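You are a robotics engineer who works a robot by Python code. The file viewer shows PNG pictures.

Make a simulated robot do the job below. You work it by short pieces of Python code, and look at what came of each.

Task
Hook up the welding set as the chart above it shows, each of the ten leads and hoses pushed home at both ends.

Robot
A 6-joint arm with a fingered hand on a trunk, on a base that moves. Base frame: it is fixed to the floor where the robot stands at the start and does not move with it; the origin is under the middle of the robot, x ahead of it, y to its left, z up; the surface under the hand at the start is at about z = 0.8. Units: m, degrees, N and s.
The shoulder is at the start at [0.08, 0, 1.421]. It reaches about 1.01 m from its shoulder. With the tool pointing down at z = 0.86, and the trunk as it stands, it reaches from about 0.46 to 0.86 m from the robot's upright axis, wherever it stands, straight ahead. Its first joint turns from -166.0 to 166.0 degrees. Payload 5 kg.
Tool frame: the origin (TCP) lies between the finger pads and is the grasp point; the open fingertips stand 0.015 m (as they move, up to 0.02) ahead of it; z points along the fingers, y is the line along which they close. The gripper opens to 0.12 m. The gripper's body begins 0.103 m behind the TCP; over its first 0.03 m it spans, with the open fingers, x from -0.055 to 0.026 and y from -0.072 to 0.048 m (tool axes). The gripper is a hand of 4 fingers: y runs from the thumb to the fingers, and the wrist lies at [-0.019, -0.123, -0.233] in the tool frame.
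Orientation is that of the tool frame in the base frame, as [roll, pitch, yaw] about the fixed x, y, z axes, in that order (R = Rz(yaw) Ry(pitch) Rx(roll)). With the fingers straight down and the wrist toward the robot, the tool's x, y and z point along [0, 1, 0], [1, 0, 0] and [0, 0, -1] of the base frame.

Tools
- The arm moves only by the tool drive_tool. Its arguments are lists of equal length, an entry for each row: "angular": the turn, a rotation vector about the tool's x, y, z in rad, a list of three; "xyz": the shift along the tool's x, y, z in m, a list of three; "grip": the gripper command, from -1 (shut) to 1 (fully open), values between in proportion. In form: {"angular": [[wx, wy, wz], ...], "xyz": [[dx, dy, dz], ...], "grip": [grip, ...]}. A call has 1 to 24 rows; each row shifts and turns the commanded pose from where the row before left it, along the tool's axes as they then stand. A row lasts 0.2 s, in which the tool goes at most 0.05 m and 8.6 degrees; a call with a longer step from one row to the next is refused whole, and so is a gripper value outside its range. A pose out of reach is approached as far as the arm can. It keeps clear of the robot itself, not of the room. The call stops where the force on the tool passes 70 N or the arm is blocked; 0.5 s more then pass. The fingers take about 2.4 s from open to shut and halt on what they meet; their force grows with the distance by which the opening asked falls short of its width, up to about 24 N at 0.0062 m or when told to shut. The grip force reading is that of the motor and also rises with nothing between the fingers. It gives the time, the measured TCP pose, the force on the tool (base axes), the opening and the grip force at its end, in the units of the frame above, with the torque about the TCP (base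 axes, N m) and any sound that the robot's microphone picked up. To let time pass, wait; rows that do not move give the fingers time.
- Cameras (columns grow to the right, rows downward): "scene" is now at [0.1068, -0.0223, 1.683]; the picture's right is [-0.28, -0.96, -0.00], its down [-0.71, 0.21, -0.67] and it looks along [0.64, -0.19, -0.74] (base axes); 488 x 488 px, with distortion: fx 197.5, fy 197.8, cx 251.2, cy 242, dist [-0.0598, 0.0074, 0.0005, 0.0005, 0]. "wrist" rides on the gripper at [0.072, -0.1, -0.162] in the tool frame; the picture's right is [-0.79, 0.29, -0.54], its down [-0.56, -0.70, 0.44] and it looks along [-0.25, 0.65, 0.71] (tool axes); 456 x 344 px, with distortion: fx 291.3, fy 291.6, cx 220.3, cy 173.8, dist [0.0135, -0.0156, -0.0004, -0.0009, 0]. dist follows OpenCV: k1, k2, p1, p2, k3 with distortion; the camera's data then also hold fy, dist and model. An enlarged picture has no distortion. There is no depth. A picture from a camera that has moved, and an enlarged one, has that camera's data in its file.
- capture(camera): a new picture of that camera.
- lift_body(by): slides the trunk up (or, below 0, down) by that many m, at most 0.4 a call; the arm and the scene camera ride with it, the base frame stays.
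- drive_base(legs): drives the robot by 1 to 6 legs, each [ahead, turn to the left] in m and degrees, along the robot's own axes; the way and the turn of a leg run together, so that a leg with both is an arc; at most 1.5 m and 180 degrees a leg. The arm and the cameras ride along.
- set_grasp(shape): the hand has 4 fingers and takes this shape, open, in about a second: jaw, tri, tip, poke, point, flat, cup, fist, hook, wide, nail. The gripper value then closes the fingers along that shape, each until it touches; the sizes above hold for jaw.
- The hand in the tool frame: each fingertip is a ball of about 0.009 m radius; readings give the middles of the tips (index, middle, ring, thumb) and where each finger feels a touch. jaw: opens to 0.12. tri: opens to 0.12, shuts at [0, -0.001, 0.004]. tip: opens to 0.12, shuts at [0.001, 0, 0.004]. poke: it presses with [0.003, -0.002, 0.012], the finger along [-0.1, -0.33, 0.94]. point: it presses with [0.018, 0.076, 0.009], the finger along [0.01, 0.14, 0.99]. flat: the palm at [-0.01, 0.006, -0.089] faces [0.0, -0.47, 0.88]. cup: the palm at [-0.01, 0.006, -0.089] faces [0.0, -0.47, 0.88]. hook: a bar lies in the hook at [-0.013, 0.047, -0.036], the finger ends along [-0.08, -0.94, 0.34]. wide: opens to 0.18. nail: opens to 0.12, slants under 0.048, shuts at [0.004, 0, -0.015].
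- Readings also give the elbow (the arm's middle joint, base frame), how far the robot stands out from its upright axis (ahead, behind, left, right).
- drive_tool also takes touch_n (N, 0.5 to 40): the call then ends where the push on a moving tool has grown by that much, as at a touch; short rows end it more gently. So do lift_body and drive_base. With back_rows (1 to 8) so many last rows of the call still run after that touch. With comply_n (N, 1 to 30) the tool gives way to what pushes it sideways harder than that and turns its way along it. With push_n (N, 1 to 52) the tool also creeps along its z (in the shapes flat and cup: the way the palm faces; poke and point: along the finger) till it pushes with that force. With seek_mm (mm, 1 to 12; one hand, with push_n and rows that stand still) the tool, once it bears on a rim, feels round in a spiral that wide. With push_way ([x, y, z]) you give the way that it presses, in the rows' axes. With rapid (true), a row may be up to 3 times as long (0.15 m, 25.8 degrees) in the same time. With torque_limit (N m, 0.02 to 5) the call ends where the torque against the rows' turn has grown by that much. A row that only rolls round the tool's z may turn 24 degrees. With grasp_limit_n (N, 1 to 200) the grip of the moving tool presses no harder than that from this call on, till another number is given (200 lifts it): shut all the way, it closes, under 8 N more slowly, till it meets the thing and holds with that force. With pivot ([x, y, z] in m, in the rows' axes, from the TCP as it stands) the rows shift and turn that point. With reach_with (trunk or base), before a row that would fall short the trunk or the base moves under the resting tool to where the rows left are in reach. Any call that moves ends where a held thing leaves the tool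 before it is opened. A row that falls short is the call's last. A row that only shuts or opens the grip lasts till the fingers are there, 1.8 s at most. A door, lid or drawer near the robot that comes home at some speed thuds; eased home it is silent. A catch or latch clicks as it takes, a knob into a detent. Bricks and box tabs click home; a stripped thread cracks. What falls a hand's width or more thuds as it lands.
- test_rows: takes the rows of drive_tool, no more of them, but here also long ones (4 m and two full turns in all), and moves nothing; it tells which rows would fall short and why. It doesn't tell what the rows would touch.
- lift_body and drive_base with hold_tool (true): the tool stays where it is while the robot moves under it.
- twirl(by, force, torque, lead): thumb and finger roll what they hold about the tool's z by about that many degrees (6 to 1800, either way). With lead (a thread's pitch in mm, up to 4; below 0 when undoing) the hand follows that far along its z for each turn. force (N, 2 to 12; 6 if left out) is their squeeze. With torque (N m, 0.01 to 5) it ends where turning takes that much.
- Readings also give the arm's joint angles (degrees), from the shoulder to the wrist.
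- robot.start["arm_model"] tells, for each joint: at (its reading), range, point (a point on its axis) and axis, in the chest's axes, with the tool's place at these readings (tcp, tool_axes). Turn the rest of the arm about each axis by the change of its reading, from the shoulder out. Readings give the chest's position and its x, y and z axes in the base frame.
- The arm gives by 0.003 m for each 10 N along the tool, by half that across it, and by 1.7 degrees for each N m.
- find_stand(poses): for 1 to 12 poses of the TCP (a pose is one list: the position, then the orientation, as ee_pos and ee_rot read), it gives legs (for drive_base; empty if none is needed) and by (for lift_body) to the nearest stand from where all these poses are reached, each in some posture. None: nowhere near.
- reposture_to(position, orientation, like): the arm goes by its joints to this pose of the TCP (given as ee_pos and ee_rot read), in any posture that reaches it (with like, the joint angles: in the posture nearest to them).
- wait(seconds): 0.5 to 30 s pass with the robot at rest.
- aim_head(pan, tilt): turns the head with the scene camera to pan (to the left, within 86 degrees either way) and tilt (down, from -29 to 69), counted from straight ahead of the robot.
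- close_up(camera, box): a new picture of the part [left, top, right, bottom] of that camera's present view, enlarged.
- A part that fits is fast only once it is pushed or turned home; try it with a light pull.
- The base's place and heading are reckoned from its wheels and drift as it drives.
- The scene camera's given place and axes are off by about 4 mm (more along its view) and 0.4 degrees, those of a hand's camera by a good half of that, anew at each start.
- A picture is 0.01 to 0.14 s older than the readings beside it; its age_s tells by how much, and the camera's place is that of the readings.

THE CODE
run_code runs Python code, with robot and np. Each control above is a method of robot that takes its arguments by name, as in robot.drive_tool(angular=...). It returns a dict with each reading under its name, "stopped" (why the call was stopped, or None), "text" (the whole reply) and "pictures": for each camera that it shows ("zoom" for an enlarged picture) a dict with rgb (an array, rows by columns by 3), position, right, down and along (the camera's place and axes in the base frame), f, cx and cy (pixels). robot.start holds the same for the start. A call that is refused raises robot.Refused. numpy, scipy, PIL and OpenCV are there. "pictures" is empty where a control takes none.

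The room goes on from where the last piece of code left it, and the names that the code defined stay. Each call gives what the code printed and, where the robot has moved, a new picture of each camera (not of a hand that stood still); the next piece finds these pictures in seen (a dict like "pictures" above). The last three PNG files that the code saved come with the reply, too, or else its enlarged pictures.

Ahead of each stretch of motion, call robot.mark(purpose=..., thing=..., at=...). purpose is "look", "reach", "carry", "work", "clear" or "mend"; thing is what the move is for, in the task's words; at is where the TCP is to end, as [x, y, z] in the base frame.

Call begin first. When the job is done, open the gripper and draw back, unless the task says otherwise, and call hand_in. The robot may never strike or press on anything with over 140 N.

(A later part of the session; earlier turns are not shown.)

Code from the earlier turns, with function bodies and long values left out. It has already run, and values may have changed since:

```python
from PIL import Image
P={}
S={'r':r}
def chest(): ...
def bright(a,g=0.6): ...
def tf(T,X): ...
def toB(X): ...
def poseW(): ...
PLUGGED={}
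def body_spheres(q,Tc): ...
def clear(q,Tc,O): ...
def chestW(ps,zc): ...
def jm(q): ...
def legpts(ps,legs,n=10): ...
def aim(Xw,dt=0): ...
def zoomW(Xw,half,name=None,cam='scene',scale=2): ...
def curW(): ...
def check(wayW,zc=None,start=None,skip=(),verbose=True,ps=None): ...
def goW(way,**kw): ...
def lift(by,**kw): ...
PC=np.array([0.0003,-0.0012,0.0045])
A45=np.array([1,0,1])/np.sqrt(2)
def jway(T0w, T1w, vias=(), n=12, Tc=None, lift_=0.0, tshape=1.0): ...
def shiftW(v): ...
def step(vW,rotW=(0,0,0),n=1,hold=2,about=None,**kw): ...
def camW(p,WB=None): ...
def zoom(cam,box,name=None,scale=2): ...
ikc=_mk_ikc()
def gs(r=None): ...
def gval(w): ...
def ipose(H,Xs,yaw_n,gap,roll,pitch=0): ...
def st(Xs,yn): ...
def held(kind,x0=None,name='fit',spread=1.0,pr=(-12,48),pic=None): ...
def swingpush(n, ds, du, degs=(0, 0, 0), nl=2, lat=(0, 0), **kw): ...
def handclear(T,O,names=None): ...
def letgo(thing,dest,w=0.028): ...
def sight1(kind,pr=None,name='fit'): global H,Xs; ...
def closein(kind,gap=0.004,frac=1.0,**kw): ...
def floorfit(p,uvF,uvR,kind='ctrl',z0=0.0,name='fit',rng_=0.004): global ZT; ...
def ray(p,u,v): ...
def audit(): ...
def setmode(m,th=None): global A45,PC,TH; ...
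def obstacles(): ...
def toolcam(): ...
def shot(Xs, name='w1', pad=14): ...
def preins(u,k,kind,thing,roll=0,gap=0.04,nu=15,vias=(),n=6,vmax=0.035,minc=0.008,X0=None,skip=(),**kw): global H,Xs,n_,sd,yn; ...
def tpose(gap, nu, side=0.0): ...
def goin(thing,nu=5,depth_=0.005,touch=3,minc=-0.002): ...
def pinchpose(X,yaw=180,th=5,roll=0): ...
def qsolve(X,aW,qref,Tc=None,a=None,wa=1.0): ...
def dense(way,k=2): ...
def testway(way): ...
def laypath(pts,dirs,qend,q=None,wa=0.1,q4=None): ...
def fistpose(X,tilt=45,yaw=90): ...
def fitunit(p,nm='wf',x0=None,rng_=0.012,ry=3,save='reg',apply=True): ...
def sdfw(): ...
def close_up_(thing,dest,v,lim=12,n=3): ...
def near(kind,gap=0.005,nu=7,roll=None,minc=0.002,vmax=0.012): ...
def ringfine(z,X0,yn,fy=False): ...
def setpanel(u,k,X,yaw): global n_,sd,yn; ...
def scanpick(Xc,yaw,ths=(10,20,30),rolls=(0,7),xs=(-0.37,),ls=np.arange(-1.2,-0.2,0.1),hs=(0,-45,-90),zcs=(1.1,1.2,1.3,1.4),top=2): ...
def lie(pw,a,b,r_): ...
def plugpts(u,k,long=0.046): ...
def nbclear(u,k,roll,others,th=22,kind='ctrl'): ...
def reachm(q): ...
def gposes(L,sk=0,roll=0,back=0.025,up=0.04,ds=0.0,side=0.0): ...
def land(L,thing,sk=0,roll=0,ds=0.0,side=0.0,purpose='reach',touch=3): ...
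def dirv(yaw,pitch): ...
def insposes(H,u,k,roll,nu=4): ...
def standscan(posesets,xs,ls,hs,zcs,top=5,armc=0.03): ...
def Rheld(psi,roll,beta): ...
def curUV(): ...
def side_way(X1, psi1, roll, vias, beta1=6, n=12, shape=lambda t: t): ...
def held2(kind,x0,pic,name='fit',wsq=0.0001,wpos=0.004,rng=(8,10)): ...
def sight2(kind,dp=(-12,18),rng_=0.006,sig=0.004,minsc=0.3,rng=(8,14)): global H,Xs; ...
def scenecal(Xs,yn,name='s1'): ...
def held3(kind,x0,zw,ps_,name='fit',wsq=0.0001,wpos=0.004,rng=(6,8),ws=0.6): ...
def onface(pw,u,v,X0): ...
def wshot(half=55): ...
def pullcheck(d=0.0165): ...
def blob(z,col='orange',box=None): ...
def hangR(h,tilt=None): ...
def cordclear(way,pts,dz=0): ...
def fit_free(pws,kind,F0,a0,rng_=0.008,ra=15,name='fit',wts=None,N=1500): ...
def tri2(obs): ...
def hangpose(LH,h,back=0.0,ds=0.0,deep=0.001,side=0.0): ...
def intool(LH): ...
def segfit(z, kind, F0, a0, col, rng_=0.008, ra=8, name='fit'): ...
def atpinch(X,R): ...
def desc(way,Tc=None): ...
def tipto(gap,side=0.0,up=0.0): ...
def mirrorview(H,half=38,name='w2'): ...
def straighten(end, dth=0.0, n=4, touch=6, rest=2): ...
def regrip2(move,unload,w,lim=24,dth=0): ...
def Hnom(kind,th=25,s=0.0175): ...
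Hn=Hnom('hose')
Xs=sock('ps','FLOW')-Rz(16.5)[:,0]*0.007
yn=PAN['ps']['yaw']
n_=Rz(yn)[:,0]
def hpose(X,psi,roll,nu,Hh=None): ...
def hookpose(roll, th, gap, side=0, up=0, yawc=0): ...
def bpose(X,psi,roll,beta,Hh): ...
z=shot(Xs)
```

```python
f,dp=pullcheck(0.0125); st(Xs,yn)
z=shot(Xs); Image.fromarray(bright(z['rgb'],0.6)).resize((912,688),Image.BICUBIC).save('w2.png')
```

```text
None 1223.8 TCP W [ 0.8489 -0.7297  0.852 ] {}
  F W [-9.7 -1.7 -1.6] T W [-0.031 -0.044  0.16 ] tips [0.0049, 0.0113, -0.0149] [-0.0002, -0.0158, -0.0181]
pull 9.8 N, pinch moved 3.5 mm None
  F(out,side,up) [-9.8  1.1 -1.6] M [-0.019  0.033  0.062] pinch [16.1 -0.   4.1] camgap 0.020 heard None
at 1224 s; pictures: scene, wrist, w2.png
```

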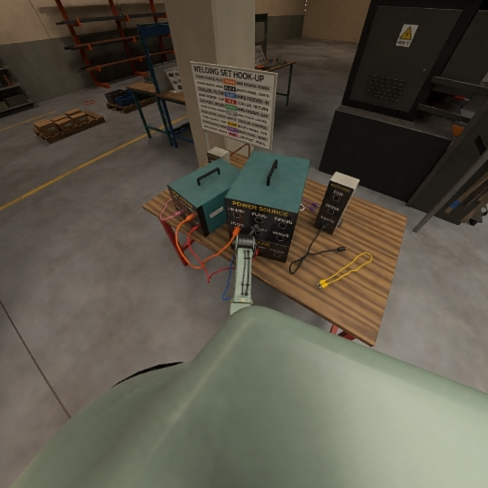

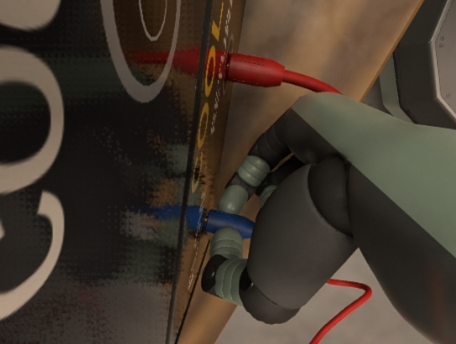

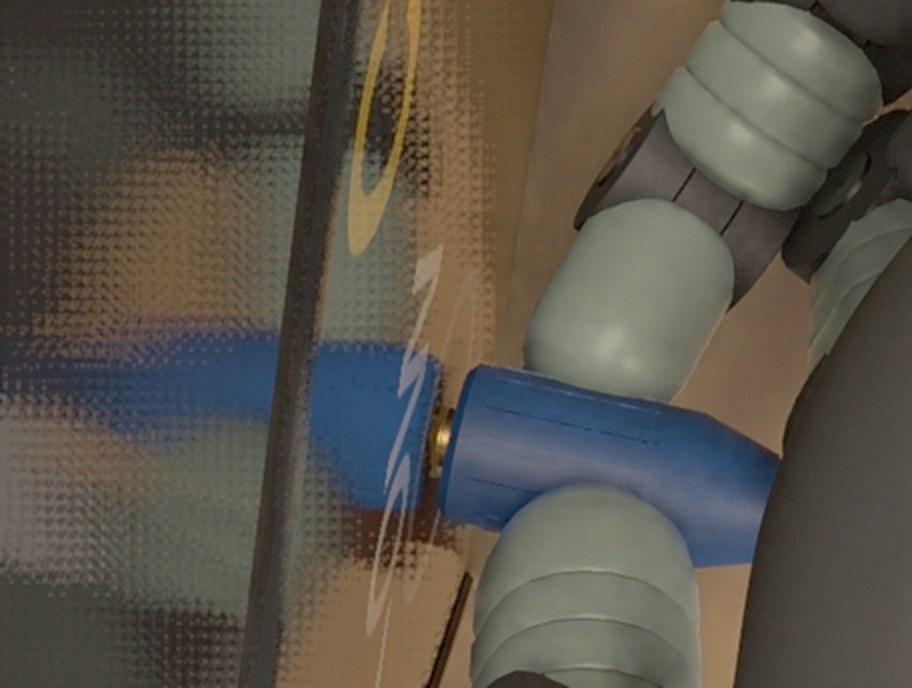

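```python
r=step(-n_*0.0075,n=1,hold=1); st(Xs,yn)
PLUGGED['ps FLOW']=(Xs.copy(),yn)
Tw=curW(); zt=Tw[:3,2]
T1=shiftW(-zt*0.022+n_*0.008); T2=shiftW(-zt*0.05+n_*0.04+[0,0,0.012]); T3=shiftW(-zt*0.07+n_*0.10+[0,0.03,0.03])
print([handclear(T,obstacles()) for T in (T1,T2,T3)]); ck=check([T1,T2,T3],skip=('plug ps FLOW',))
letgo('blue hose plug',T3[:3,3],0.026)
r=goW([T1,T2,T3],vmax=0.025,quiet=True); print(r['stopped'],r['time_s'])
z=zoomW((1.0,-0.72,0.5),55,'z1')
```

```text
None 1224.6 TCP W [ 0.848  -0.7302  0.8514] {}
  F W [1.2 3.1 0.4] T W [-0.054  0.084  0.01 ] tips [0.0049, 0.0113, -0.0149] [-0.0011, -0.0162, -0.018]
  F(out,side,up) [2.  2.7 0.4] M [-0.017  0.081  0.061] pinch [14.9  0.3  3.1] camgap 0.018 heard None
[{'table': 0.025, 'ps': 0.02, 'plug ps RETURN': 0.004, 'plug ps PLUS': 0.029, 'plug ps FLOW': 0.006}, {}, {}]
joint margin 19 [ 75.   1. 116.  11. -95. 130.] clear -0.006 ('plug ps RETURN', 'idxMCP') max step 5 end q [ 75.   1. 116.  11. -95. 130.]
None 1229.6
at 1230 s; pictures: scene, wrist, z1.png
```

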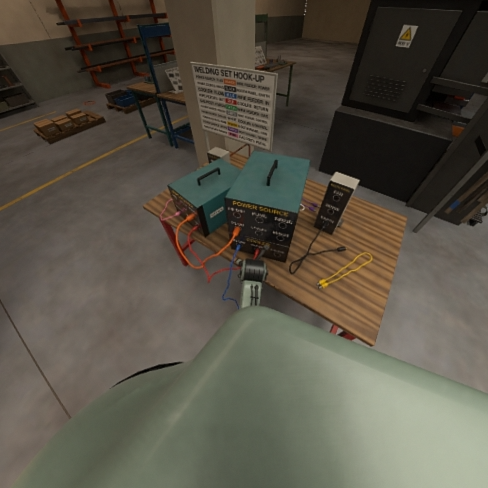

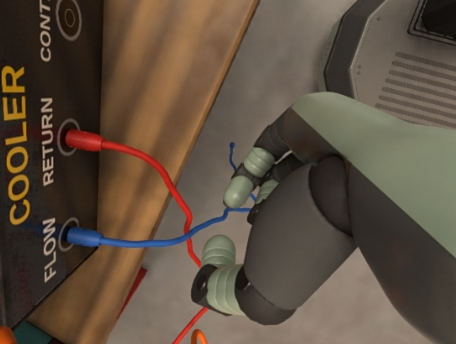

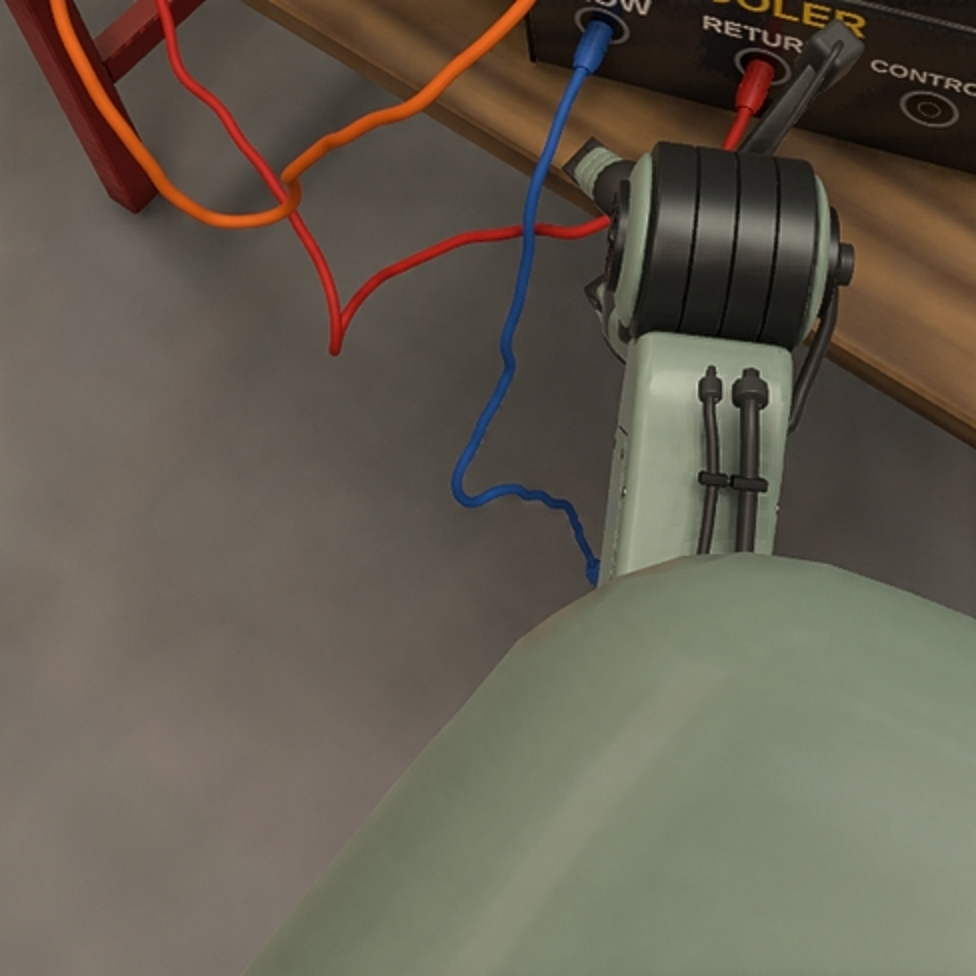

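```python
zw=zoom('wrist',[192,110,272,170],'w1'); zs=zoomW((0.95,-0.62,0.25),16,'z2')
X=tri2([(camW(P['z1']),(594/2,573/2)),(camW(seen['wrist']),(232,146))]); print(X)
X2=tri2([(camW(P['z1']),(465/2,497/2)),(camW(seen['wrist']),(262,207))]); print(X2)
```

```text
[ 0.9504 -0.6844  0.2414]
[ 1.0463 -0.6943  0.5988]
at 1230 s; pictures: w1.png, z2.png
```

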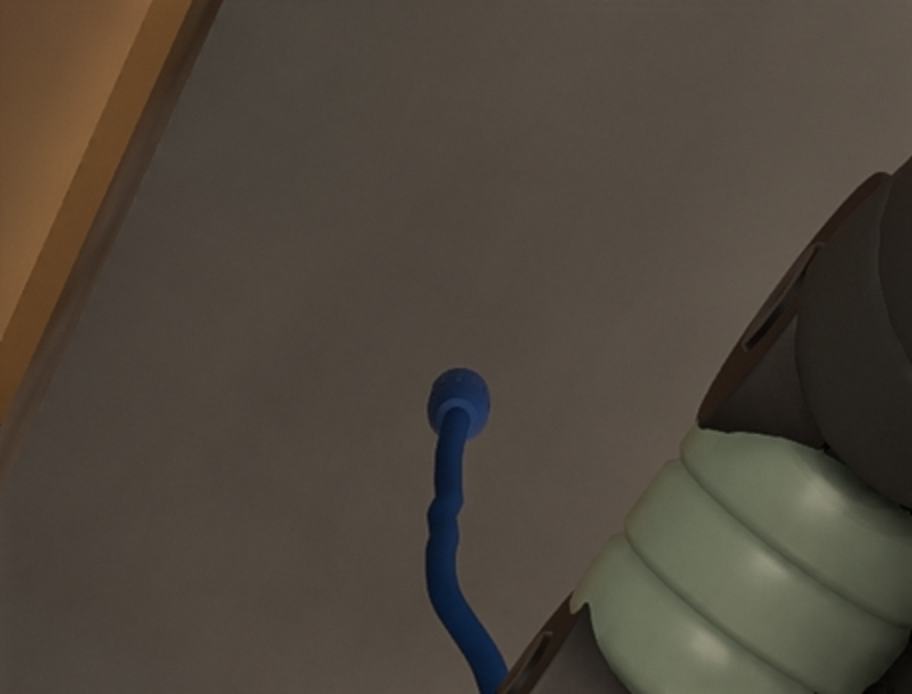

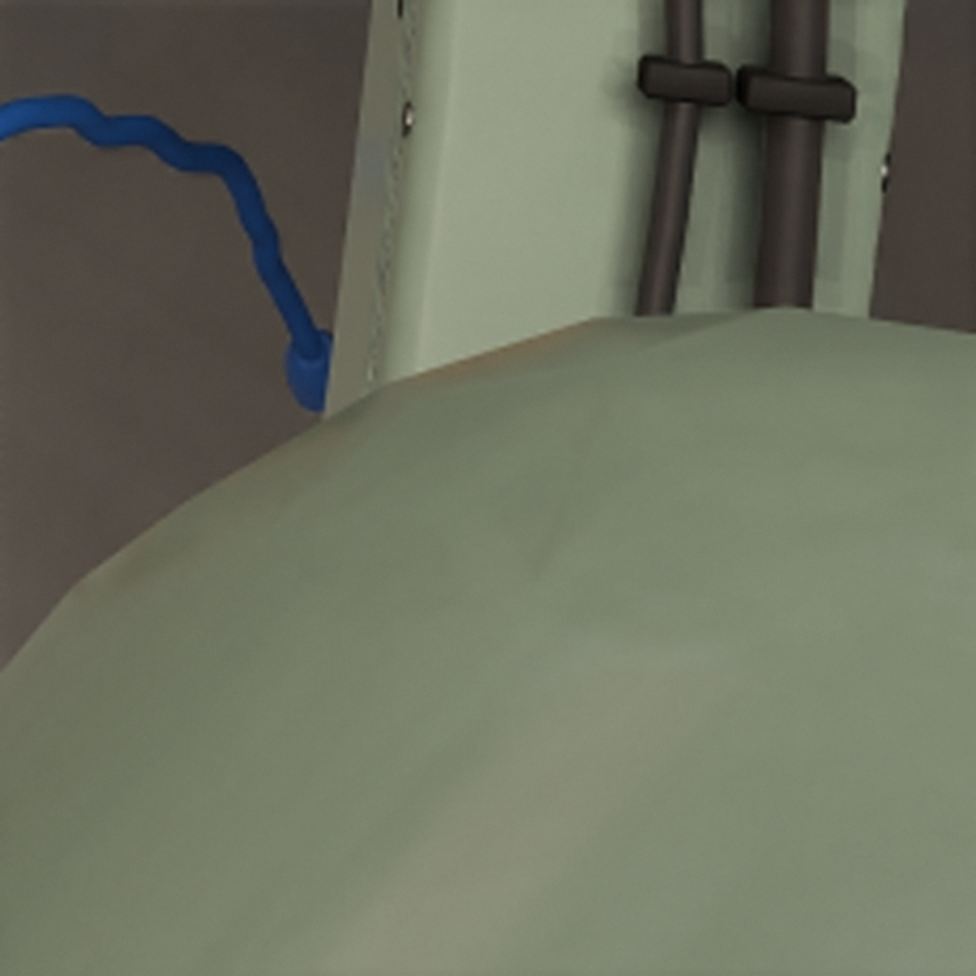

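```python
setmode('nail',18)
LH=dict(F=np.array([0.945,-0.684,0.225]),a=np.array([-0.2,0.03,-0.98]),kind='hose'); LH['a']/=np.linalg.norm(LH['a'])
Hn=Hnom('hose',18); IN_=insposes(Hn,'wf','IN',-10,nu=8); O=obstacles(); res=[]
for x in (1.46,1.52,1.58):
  for l in (-0.6,-0.7,-0.8,-0.9):
    for hd in (-90,-100,-110):
      best=None
      for zc in (1.25,1.33,1.42):
        Ci=np.linalg.inv(chestW(np.array([x,l,hd]),zc)); qs=[ikc(Ci@T) for T in IN_]
        if any(q is None for q in qs): continue
        m=min(min(jm(q),reachm(q)*1000) for q in qs)
        if best is None or m>best[0]: best=(m,zc,qs[1])
      if best is None: continue
      for h in (-165,180,165,150,135):
        for zc in (0.86,0.94,1.02):
            Tc=chestW(np.array([x,l,hd]),zc); Ci=np.linalg.inv(Tc); qs=[ikc(Ci@hangpose(LH,h,back=b)) for b in (0.06,0)]
            if any(q is None for q in qs): continue
            m=min(min(jm(q),reachm(q)*1000,(122-q[0])*2,abs(q[4])+5) for q in qs); w=tf(hangpose(LH,h,back=0.06),np.array([-0.019,-0.123,-0.233])); rb=np.hypot(w[0]-x,w[1]-l)
            if rb>0.37: res.append((min(m,best[0]),x,l,hd,h,zc,best[1],qs[1],best[2],rb))
res.sort(key=lambda t:-t[0])
for t in res[:14]: print('%.0f'%t[0],t[1:7],t[7].round(0),t[8].round(0),'%.2f'%t[9])
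```

```text
9 (1.58, -0.9, -110, 150, 0.86, 1.25) [109.  25.  29. 115. -54. 145.] [  44.   43.   60.  -55. -105.  118.] 0.39
7 (1.52, -0.8, -110, 180, 0.86, 1.33) [113.  20.  40.  89. -78. 154.] [  34.   43.   46.  -51. -105.  136.] 0.38
1 (1.58, -0.9, -100, 150, 0.86, 1.25) [119.  32.  16. 120. -57. 138.] [  55.   45.   56.  -54. -103.  119.] 0.39
-3 (1.52, -0.9, -110, 165, 0.86, 1.42) [119.  26.  29.  97. -72. 149.] [ 42.  35.  46. -51. -94. 137.] 0.38
-8 (1.46, -0.8, -110, -165, 0.86, 1.42) [119.  23.  37.  77. -95. 150.] [  30.   36.   43.  -48. -102.  145.] 0.41
-11 (1.52, -0.8, -100, 180, 0.86, 1.25) [122.  23.  35.  90. -78. 152.] [  45.   45.   56.  -54. -112.  125.] 0.38
-21 (1.52, -0.9, -100, 165, 0.86, 1.33) [128.  32.  16. 100. -73. 143.] [  52.   34.   62.  -53. -103.  124.] 0.38
-26 (1.46, -0.8, -100, -165, 0.86, 1.33) [128.  27.  31.  78. -93. 148.] [  41.   35.   61.  -52. -111.  132.] 0.41
-29 (1.52, -0.8, -90, 180, 0.86, 1.25) [131.  27.  29.  92. -77. 149.] [  55.   47.   52.  -54. -110.  127.] 0.38
-43 (1.46, -0.8, -90, -165, 0.86, 1.33) [137.  31.  24.  78. -92. 144.] [  52.   37.   57.  -52. -110.  132.] 0.41
at 1230 s; pictures: none, as the robot has not moved
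```

```python
res=[]; ps0=poseW()
for a_,t_ in [(0,0),(-0.1,0),(-0.2,0),(0,10),(-0.1,-10),(-0.2,-15),(0.1,10),(0.2,15)]:
    ps=legpts(ps0,[[a_,t_]],1)[-1]
    for h in (-105,-120,-135,-150,-165,180,165,150,135):
        for zc in (0.80,0.88,0.96,1.03):
            Tc=chestW(ps,zc); Ci=np.linalg.inv(Tc); Ts=[hangpose(LH,h,back=b) for b in (0.06,0)]; qs=[ikc(Ci@T) for T in Ts]
            if any(q is None for q in qs): continue
            m=min(min(jm(q),reachm(q)*1000,(122-q[0])*2,abs(q[4])+5) for q in qs); w=tf(Ts[0],np.array([-0.019,-0.123,-0.233])); rb=np.hypot(w[0]-ps[0],w[1]-ps[1])
            c=min(clear(q,Tc,O)[0] for q in qs)
            if rb>0.36 and m>8 and c>0.03: res.append((m,a_,t_,h,zc,qs[1],rb,c))
res.sort(key=lambda t:-t[0]+abs(t[1])*100+abs(t[2]))
for t in res[:16]: print('%.0f'%t[0],t[1:5],t[5].round(0),'rb %.2f c %.2f'%t[6:])
```

```text
52 (0, 0, 150, 0.8) [ 39.   5.  71. -96. -54.  22.] rb 0.48 c 0.15
43 (0, 0, 165, 0.88) [  45.    4.   58. -120.  -40.   45.] rb 0.40 c 0.15
51 (0, 10, 150, 0.8) [ 51.   7.  69. -97. -53.  23.] rb 0.48 c 0.15
39 (0, 0, 165, 0.8) [  45.   -2.   80. -100.  -34.   20.] rb 0.40 c 0.15
49 (-0.1, 0, 165, 0.8) [ 36.  10.  66. -99. -44.  21.] rb 0.49 c 0.15
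34 (0, 0, 135, 0.8) [ 36.  15.  58. -93. -71.  28.] rb 0.55 c 0.15
41 (0, 10, 165, 0.88) [  57.    6.   56. -122.  -39.   46.] rb 0.40 c 0.15
49 (-0.1, -10, 165, 0.8) [ 25.   9.  66. -98. -44.  21.] rb 0.50 c 0.15
38 (0, 10, 165, 0.8) [  57.   -0.   78. -101.  -33.   20.] rb 0.40 c 0.15
46 (0.1, 10, 135, 0.8) [ 58.   5.  71. -95. -61.  25.] rb 0.47 c 0.15
46 (0.1, 10, 150, 0.8) [  63.   -2.   80. -100.  -41.   23.] rb 0.39 c 0.15
32 (0, 10, 135, 0.8) [ 48.  16.  56. -94. -70.  29.] rb 0.55 c 0.15
31 (-0.1, 0, 180, 0.88) [  42.   10.   52. -133.  -30.   52.] rb 0.43 c 0.16
41 (0.1, 10, 150, 0.88) [  63.    4.   58. -116.  -46.   45.] rb 0.39 c 0.15
19 (0, 0, 150, 0.88) [  39.   13.   45. -108.  -58.   43.] rb 0.48 c 0.15
27 (-0.1, 0, 180, 0.8) [  42.    4.   75. -102.  -22.   18.] rb 0.43 c 0.16
at 1230 s; pictures: none, as the robot has not moved
```

```python
setmode('nail',15)
def poly(ps,n=6):
    ps=np.array(ps,float); return np.vstack([np.linspace(a,b,n) for a,b in zip(ps[:-1],ps[1:])])
CB=poly([(0.87,-0.71,0.857),(0.95,-0.69,0.82),(1.01,-0.69,0.72),(1.05,-0.695,0.60),(1.0,-0.68,0.50),(0.97,-0.675,0.38),(0.955,-0.684,0.26)])
CR=poly([(0.845,-0.62,0.857),(0.92,-0.63,0.82),(0.97,-0.72,0.76),(1.03,-0.80,0.67),(0.98,-0.92,0.77),(0.90,-1.0,0.85)])
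CO=poly([(0.875,-0.715,0.99),(0.97,-0.71,0.95),(1.05,-0.79,0.85),(1.1,-0.88,0.75),(1.07,-0.99,0.85),(0.98,-1.02,0.93),(0.9,-1.0,0.948)])
z0=S['r']['chest position'][2]; dz=0.59
Tpre=hangpose(LH,155,back=0.19); Tpre[:3,3]+=[0,0.055,0]; Tup=Tpre.copy(); Tup[2,3]+=dz; print(tf(Tup,PC),tf(curW(),PC))
way=jway(curW(),Tup,[(1.04,-0.60,0.93),(1.13,-0.66,0.88)],n=10); ck=check(way); allc=np.vstack([CB,CR,CO]); print('cords',cordclear(way,CB),cordclear(way,CR),cordclear(way,CO)); print(testway(dense(way,2)))
Tc=S['WB']@chest(); q=ikc(np.linalg.inv(Tc)@Tup); X,Rr=body_spheres(q,Tc)
print([round((np.linalg.norm(X[:,None]-[0,0,d]-allc[None],axis=2)-Rr[:,None]).min(),3) for d in np.linspace(0,dz,8)])
```

```text
[ 1.1156 -0.7088  0.7931] [ 0.9628 -0.6011  0.929 ]
joint margin 5 [  48.    4.  116.  -30. -110.   89.] clear 0.104 ('table', 'idx') max step 3 end q [ 13.   5.  56. -96. -77.  34.]
cords 0.121 0.094 0.052
every row is in reach
True
[np.float64(0.062), np.float64(0.082), np.float64(0.069), np.float64(0.081), np.float64(0.117), np.float64(0.137), np.float64(0.146), np.float64(0.158)]
at 1230 s; pictures: scene, wrist
```

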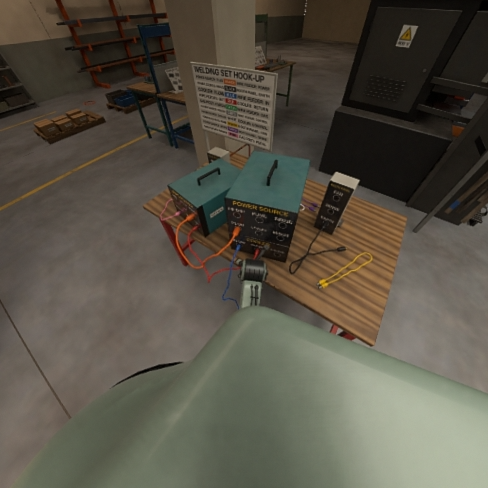

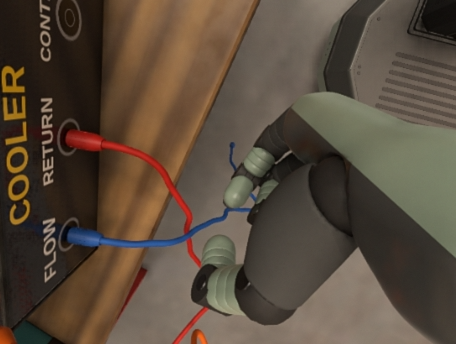

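```python
robot.mark(purpose='reach',thing='blue hose plug',at=toB(hangpose(LH,155)[:3,3]).tolist())
r=goW(way,grip=gval(0.040),vmax=0.04,quiet=True); print(r['stopped'])
lift(-0.29); lift(-0.28)
aim(LH['F'])
zs=zoomW(LH['F'],18,'z2'); zw=zoomW(LH['F'],60,'w1',cam='wrist')
```

```text
None
stopped: None | time_s: 1240.2 | ee_pos: [1.319, -0.3358, 0.5039] | chest position: [1.7821, -0.0978, 1.1331]
stopped: None | time_s: 1244.0 | ee_pos: [1.32, -0.3347, 0.2249] | chest position: [1.7825, -0.097, 0.8542]
at 1245 s; pictures: scene, wrist, z2.png, w1.png
```

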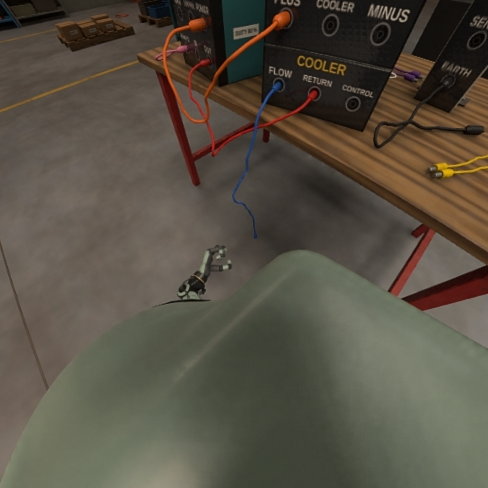

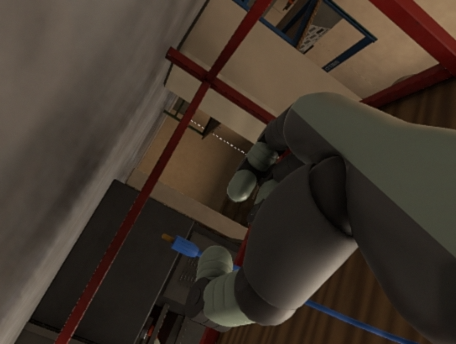

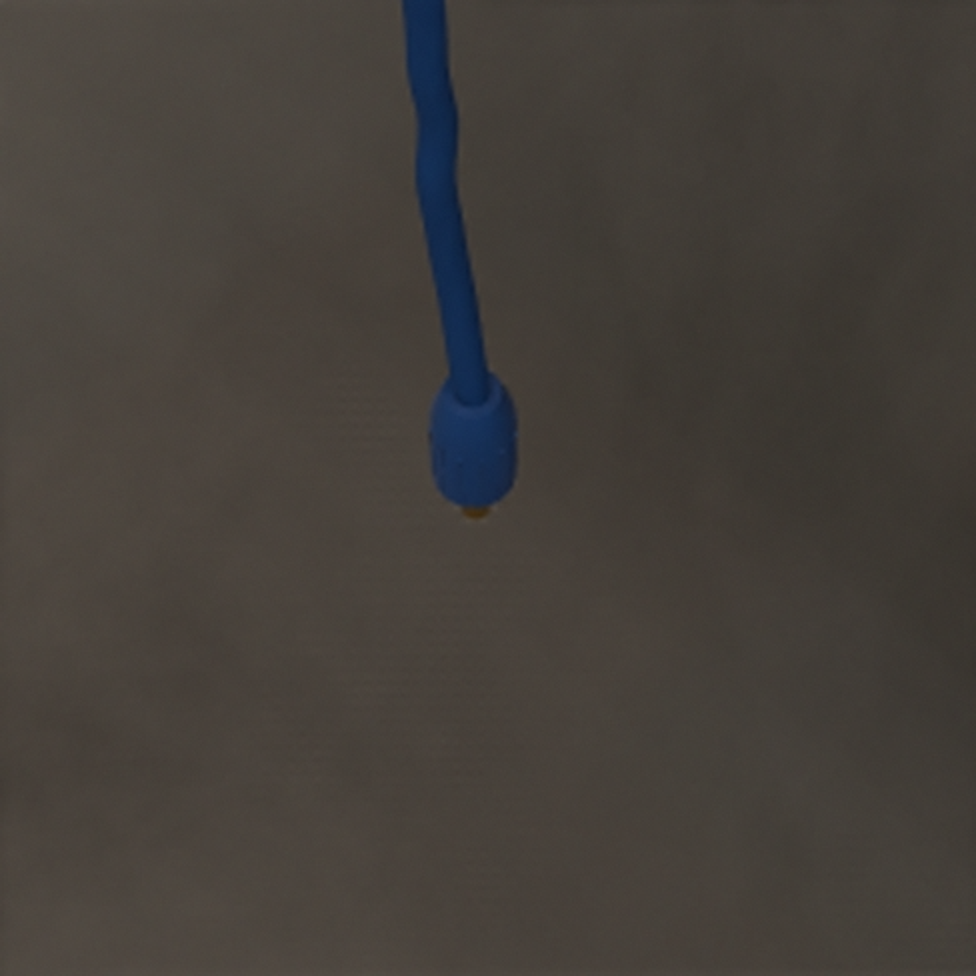

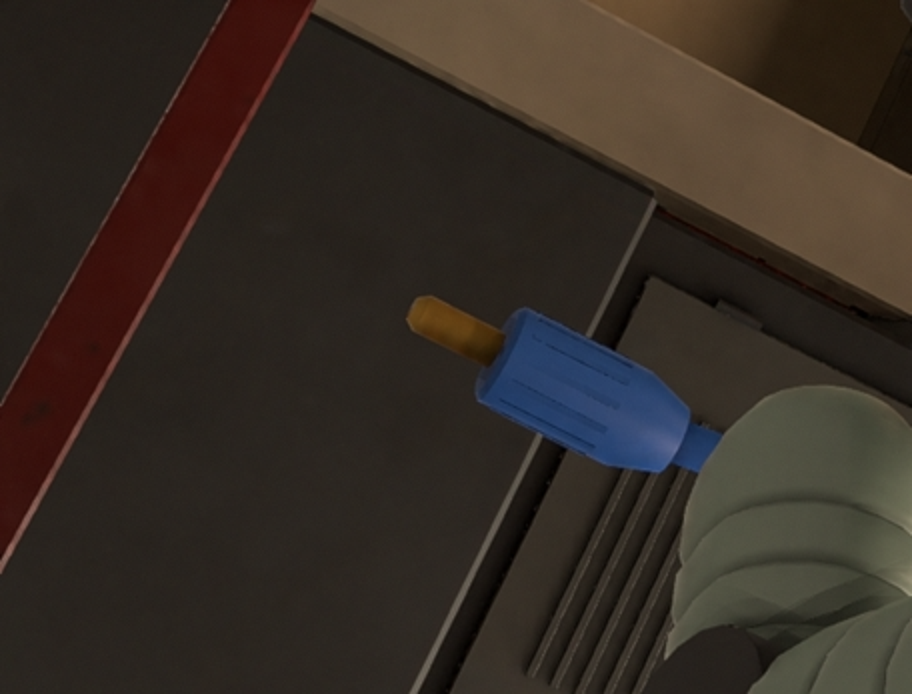

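```python
Xr=tri2([(camW(P['z2']),(471/2,398/2)),(camW(P['w1']),(682/2,440/2))]); Xt=tri2([(camW(P['z2']),(476/2,514/2)),(camW(P['w1']),(412/2,312/2))]); a=(Xt-Xr)/np.linalg.norm(Xt-Xr); print(Xr,Xt,a,np.linalg.norm(Xt-Xr))
LH=fit_free([camW(P['w1']),camW(P['z2'])],'hose',Xt-a*0.015,a,rng_=0.005,ra=10)
G=hangpose(LH,155,ds=0.003); Tp=hangpose(LH,155,back=0.04,ds=0.003)
way=jway(curW(),Tp,n=5); check(way+[G]); print(testway(dense(way+[G],2)))
```

```text
[ 0.9492 -0.6845  0.2625] [ 0.946  -0.6846  0.2152] [-0.0679 -0.0011 -0.9977] 0.04739952728269119
free F [ 0.9447 -0.6861  0.2305] a [-0.044 -0.016 -0.999] score 0.47 others [(0.47, [3.0, 1.0, -1.0]), (0.47, [3.0, 1.0, -1.0]), (0.47, [3.0, 1.0, -1.0]), (0.47, [3.0, 1.0, -1.0])]
joint margin 41 [ 15.   5.  57. -96. -74.  34.] clear 0.141 ('floor', 'cam') max step 4 end q [ 42.   4.  69. -93. -46.  24.]
every row is in reach
True
at 1245 s; pictures: scene, wrist, fit.png
```

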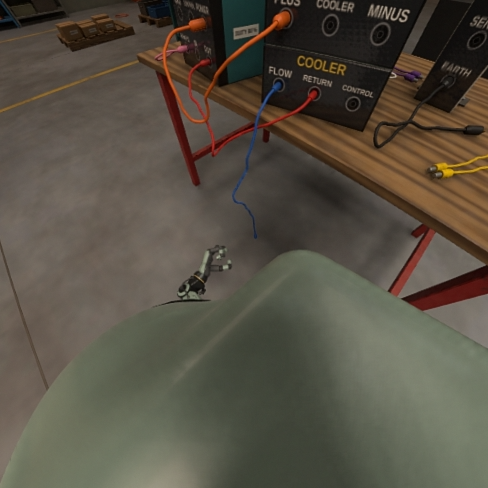

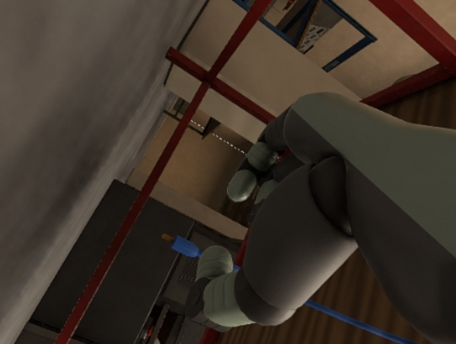

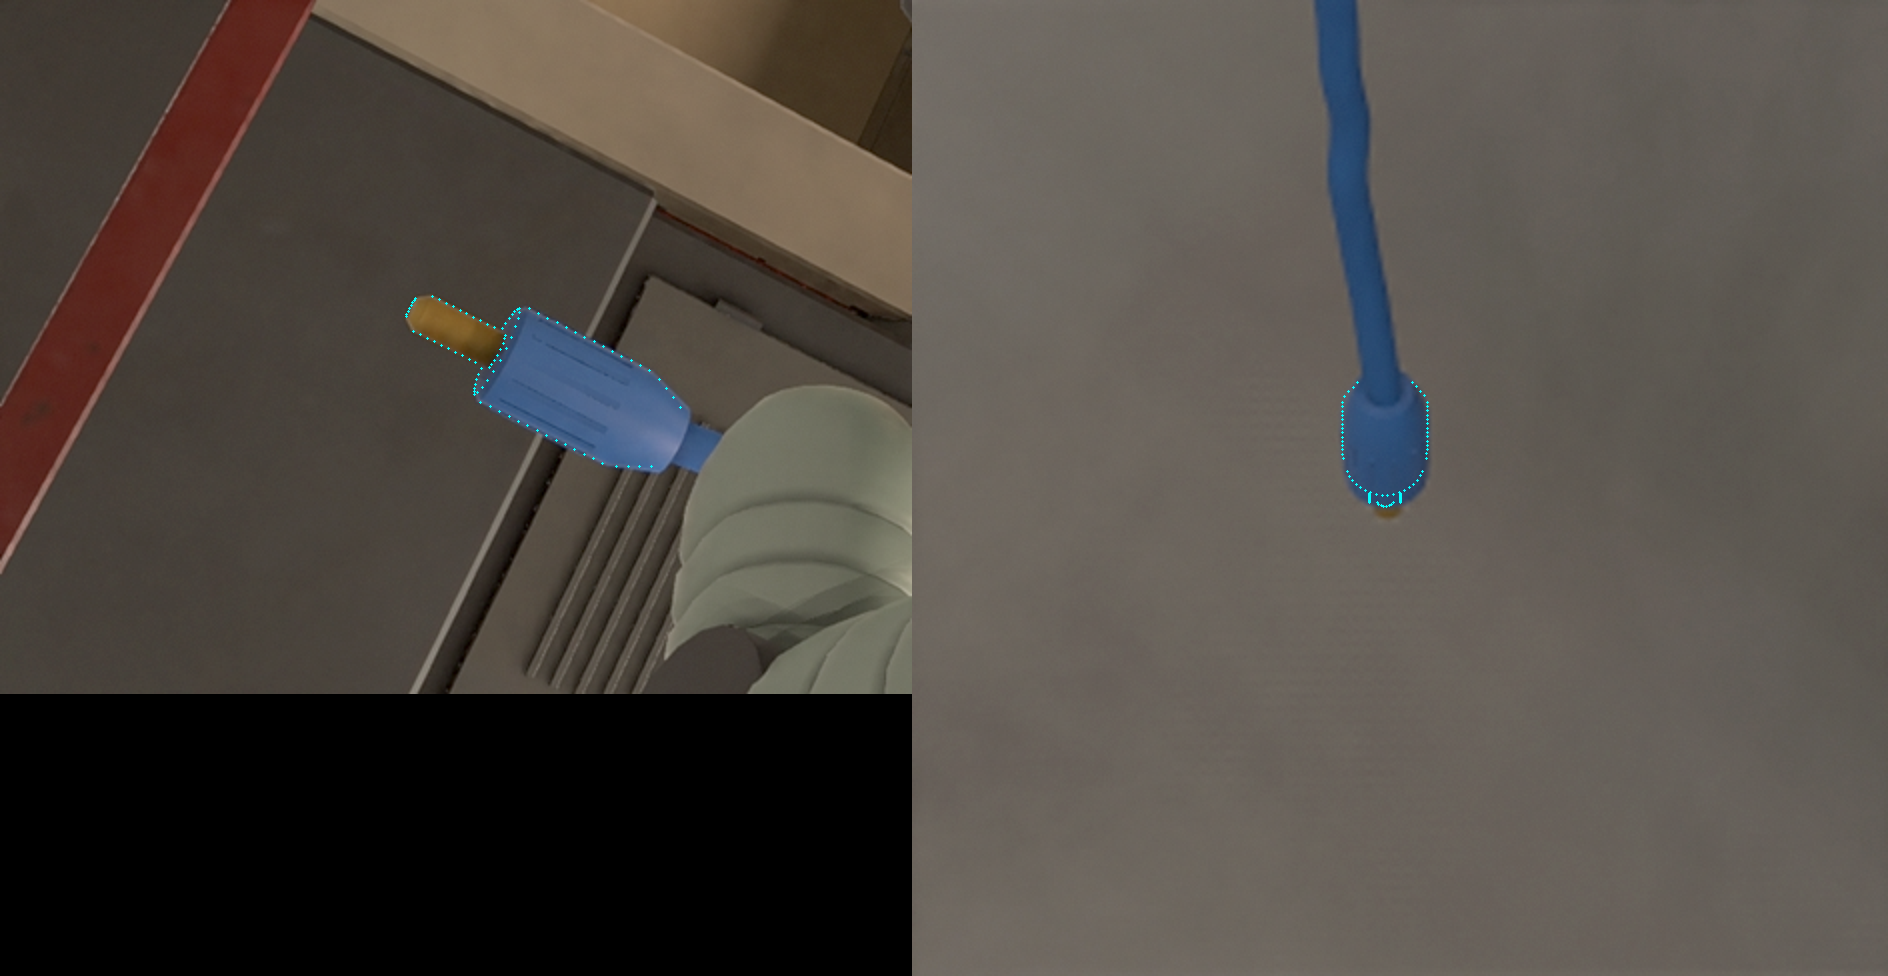

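```python
setmode('nail',20)
Tp=hangpose(LH,155,back=0.03,ds=0.003); way=jway(curW(),Tp,n=5); ck=check(way)
r=goW(way,grip=gval(0.032),vmax=0.035,quiet=True); print(r['stopped'])
zs=zoomW(LH['F'],18,'z2',scale=0); zw=zoomW(LH['F'],60,'w1',cam='wrist',scale=0)
LH2=fit_free([camW(zw),camW(zs)],'hose',LH['F'],LH['a'],rng_=0.005,ra=8,wts=[1,0.4]); intool(LH2)
```

```text
joint margin 41 [ 15.   5.  57. -96. -74.  34.] clear 0.141 ('floor', 'cam') max step 4 end q [ 38.   3.  74. -84. -48.  19.]
None
free F [ 0.944  -0.6861  0.2295] a [-0.105 -0.017 -0.994] score 0.55 others [(0.55, [-0.0, -1.0, 3.0]), (0.55, [-0.0, -1.0, 3.0]), (0.55, [-0.0, -1.0, 3.0]), (0.55, [-0.0, -1.0, 3.0])]
axis off pinch: y -4.2 up(toward palm) -27.4, behind face 19.6 yaw 1.5 th_eff 23.2
at 1247 s; pictures: scene, wrist, fit.png
```

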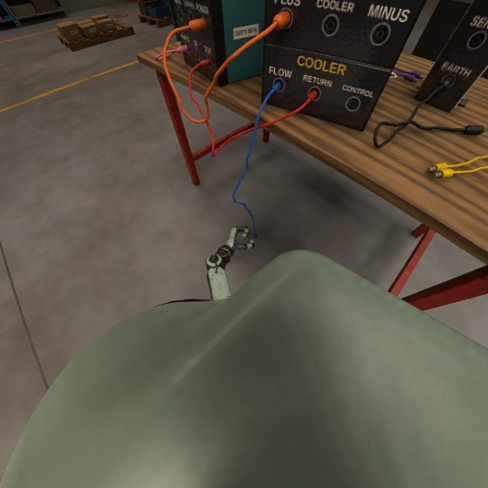

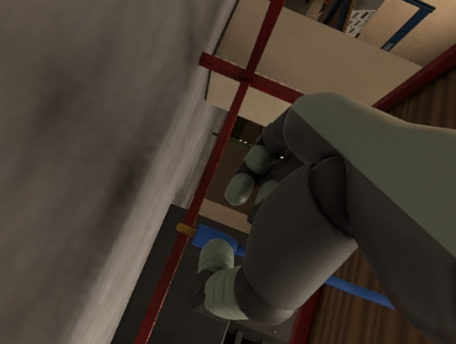

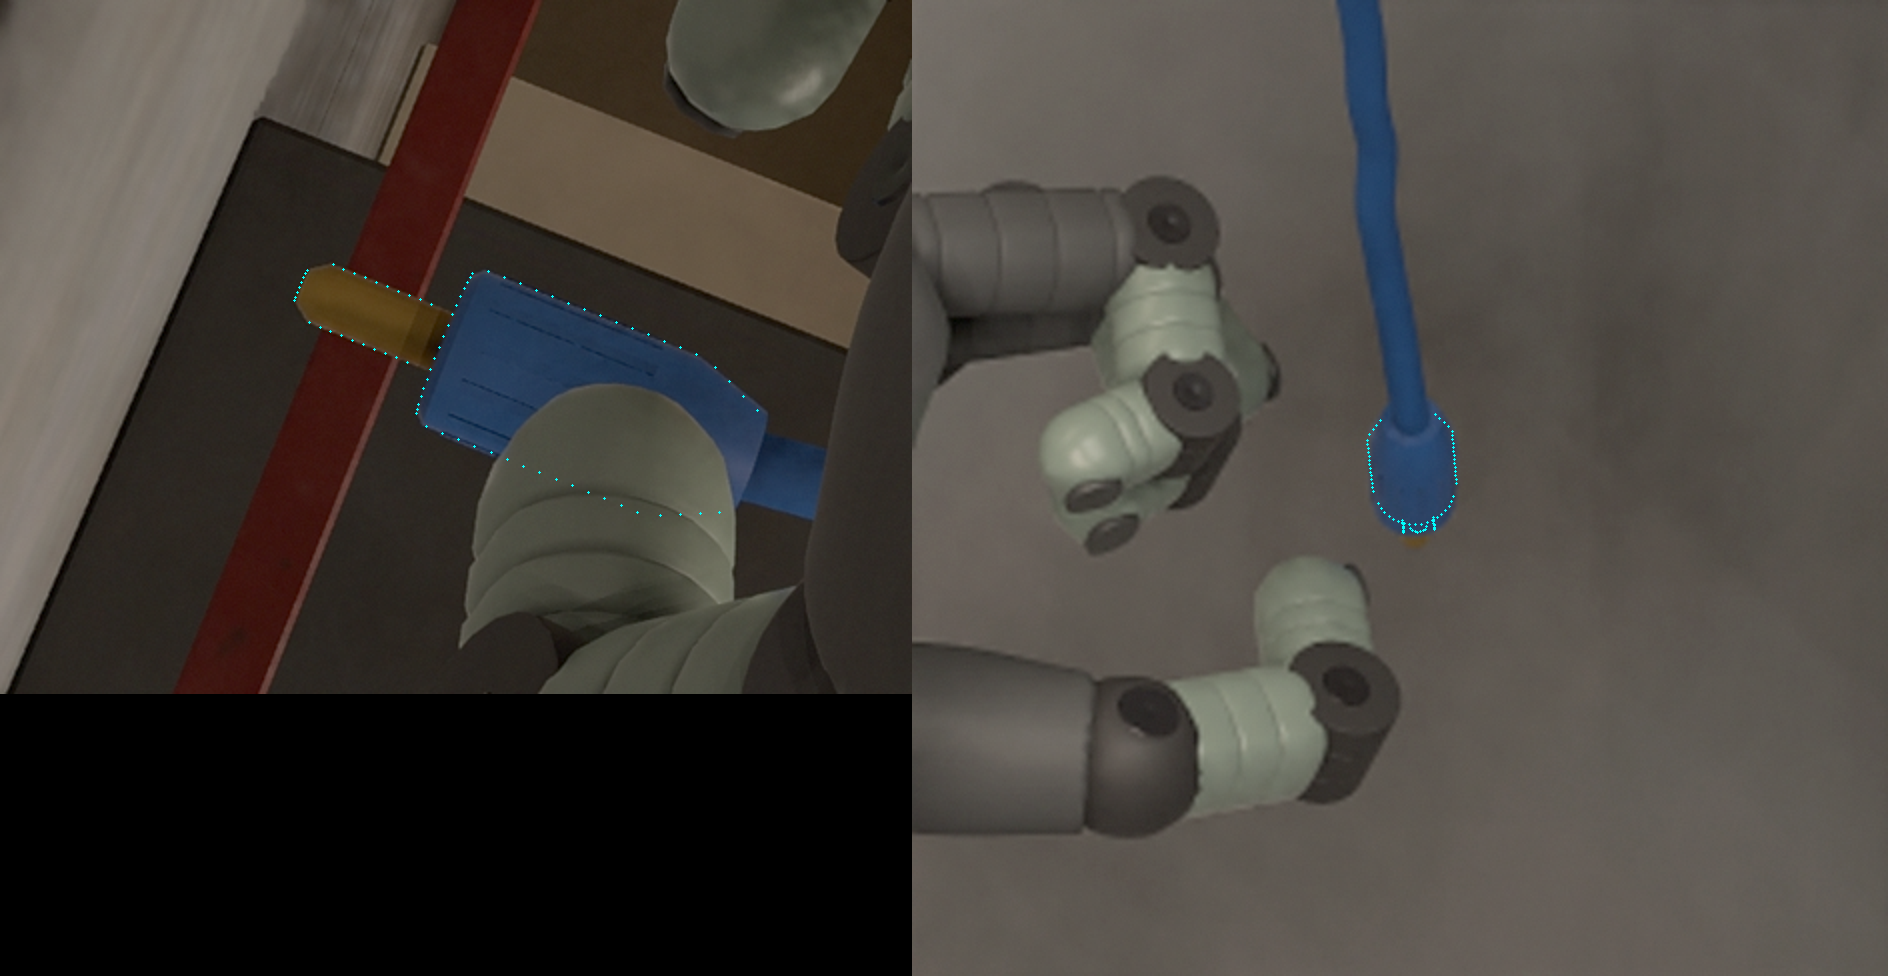

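```python
c,s=intool(LH2); Tw=curW(); a_t=Tw[:3,:3].T@LH2['a']; U=np.array([A45[2],0,-A45[0]])
v=c-U*0.001+a_t*(s-0.018); v1=np.array([0,c[1],0])+(v-[0,c[1],0])*0.35
rows=[v1,(v-v1)/2,(v-v1)/2,np.zeros(3),np.zeros(3)]
r=robot.drive_tool(angular=[[0,0,0]]*5,xyz=[x.tolist() for x in rows],grip=[S['grip']]*5); S['r']=r; print(r['touch'])
zs=zoomW(LH['F'],18,'z2',scale=0); zw=zoomW(LH['F'],60,'w1',cam='wrist',scale=0)
LH3=fit_free([camW(zw)],'hose',LH2['F'],LH2['a'],rng_=0.004,ra=6); intool(LH3); Image.fromarray(bright(zs['rgb'],0.7)).resize((976,976),Image.BICUBIC).save('z2.png')
```

```text
axis off pinch: y -4.2 up(toward palm) -27.4, behind face 19.6 yaw 1.5 th_eff 23.2
Traceback (most recent call last):
  File "code437", line 4, in <module>
    r=robot.drive_tool(angular=[[0,0,0]]*5,xyz=[x.tolist() for x in rows],grip=[S['grip']]*5); S['r']=r; print(r['touch'])
                                                                                                               ~^^^^^^^^^
KeyError: 'touch'
at 1248 s; pictures: scene, wrist
```

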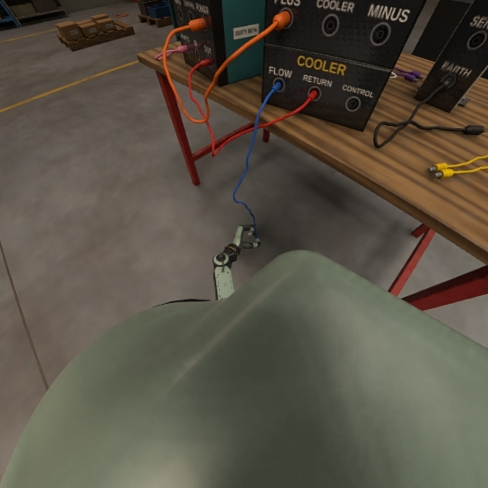

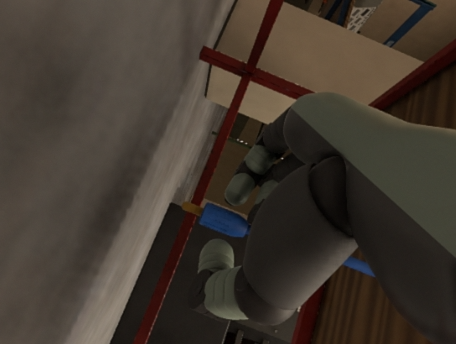

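```python
zs=zoomW(LH['F'],18,'z2',scale=0); zw=zoomW(LH['F'],60,'w1',cam='wrist',scale=0)
LH3=fit_free([camW(zw),camW(zs)],'hose',LH2['F'],LH2['a'],rng_=0.004,ra=6,wts=[1,0.3]); intool(LH3)
```

```text
free F [ 0.9404 -0.6851  0.23  ] a [-0.102 -0.016 -0.995] score 0.68 others [(0.68, [3.0, 0.0, -0.0]), (0.68, [3.0, 0.0, -0.0]), (0.68, [3.0, 0.0, -0.0]), (0.68, [3.0, 0.0, -0.0])]
axis off pinch: y -0.3 up(toward palm) -3.2, behind face 19.1 yaw 1.3 th_eff 22.9
at 1248 s; pictures: fit.png
```

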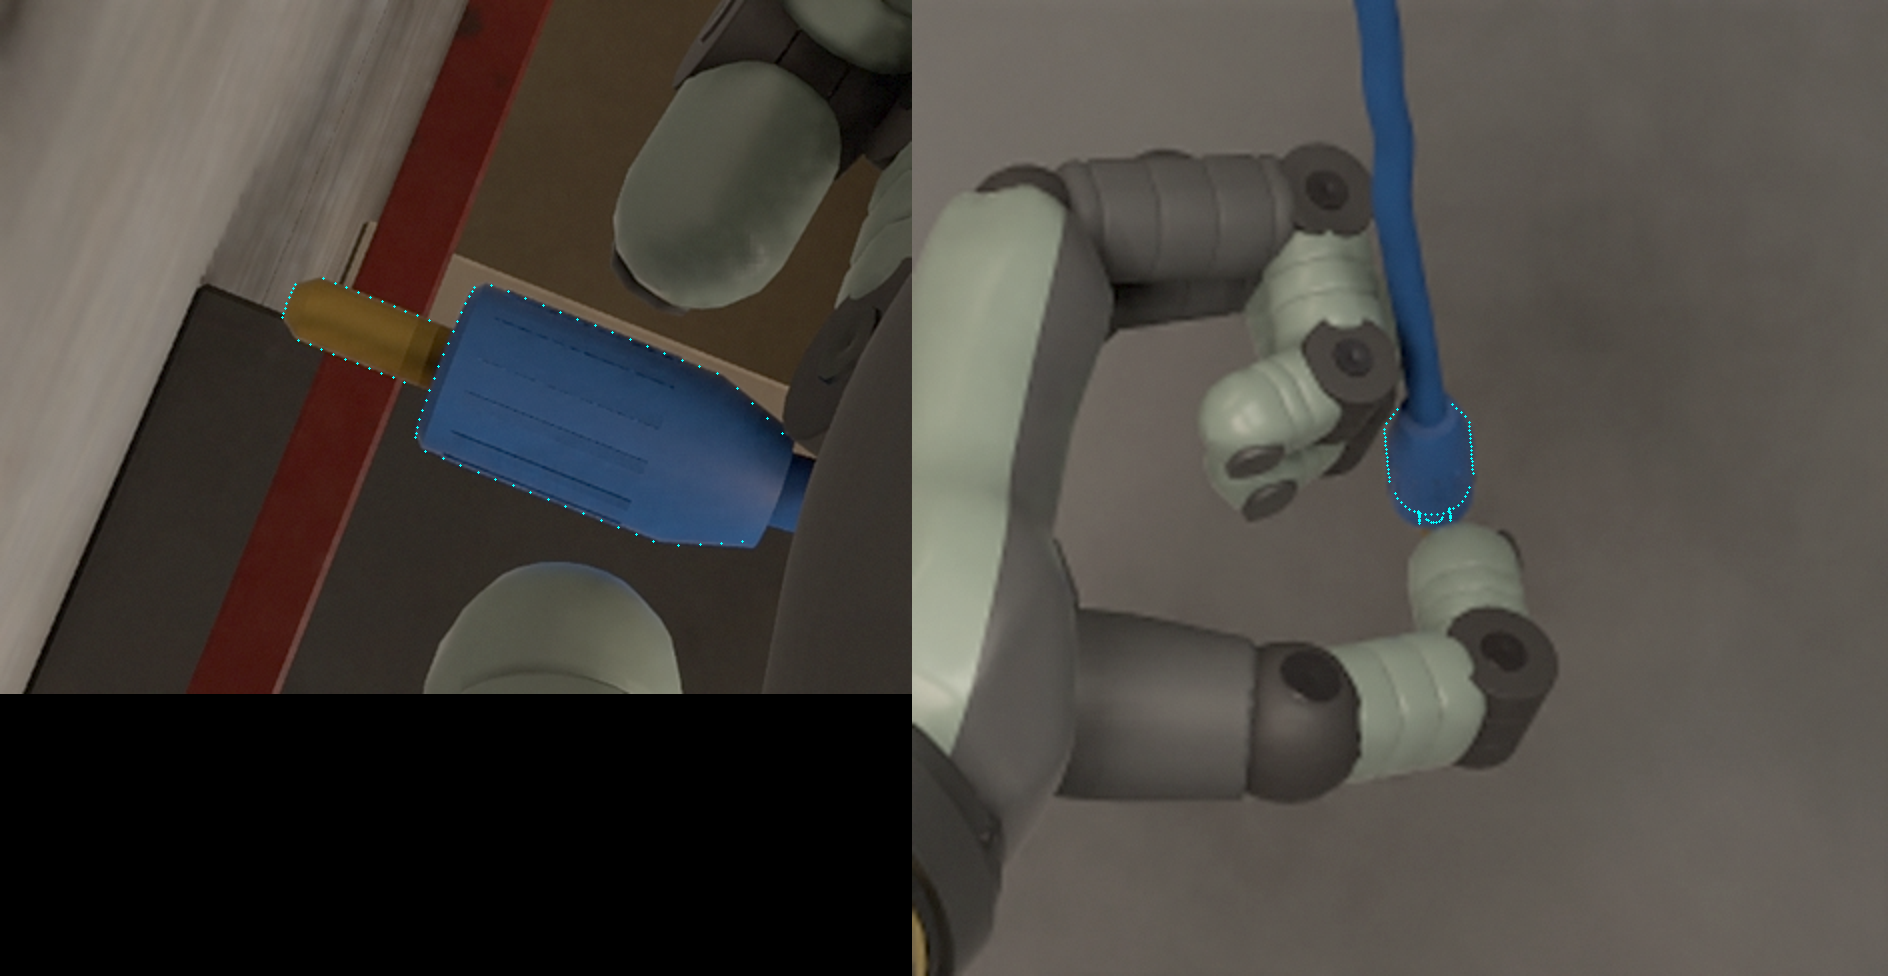

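```python
c,s=intool(LH3); v=c*0.95+a_t*(s-0.018)
r=robot.drive_tool(angular=[[0,np.radians(-2),0],[0,0,0],[0,0,0],[0,0,0]],xyz=[v.tolist(),[0,0,0],[0,0,0],[0,0,0]],grip=[S['grip'],S['grip'],-1,-1],grasp_limit_n=14,pivot=PC.tolist()); S['r']=r; S['grip']=-1; gs()
H=held('hose'); print('th_eff',TH-H['x'][4])
```

```text
axis off pinch: y -0.3 up(toward palm) -3.2, behind face 19.1 yaw 1.3 th_eff 22.9
  grip 1250.2 0.0116 13.7 [0.0051, 0.0123, -0.0154] [0.0034, -0.018, -0.0173] ([0.0052, 0.0063, -0.0166], [0.0035, -0.0112, -0.0191])
held [ 0.3  0.2 16.6 -3.8  2.2] score 0.75 tip [ 0.0344 -0.0043 -0.0084] next [(0.75, -3), (0.27, 32), (0.26, 33)]
th_eff 17.833919258942828
at 1250 s; pictures: scene, wrist, fit.png
```

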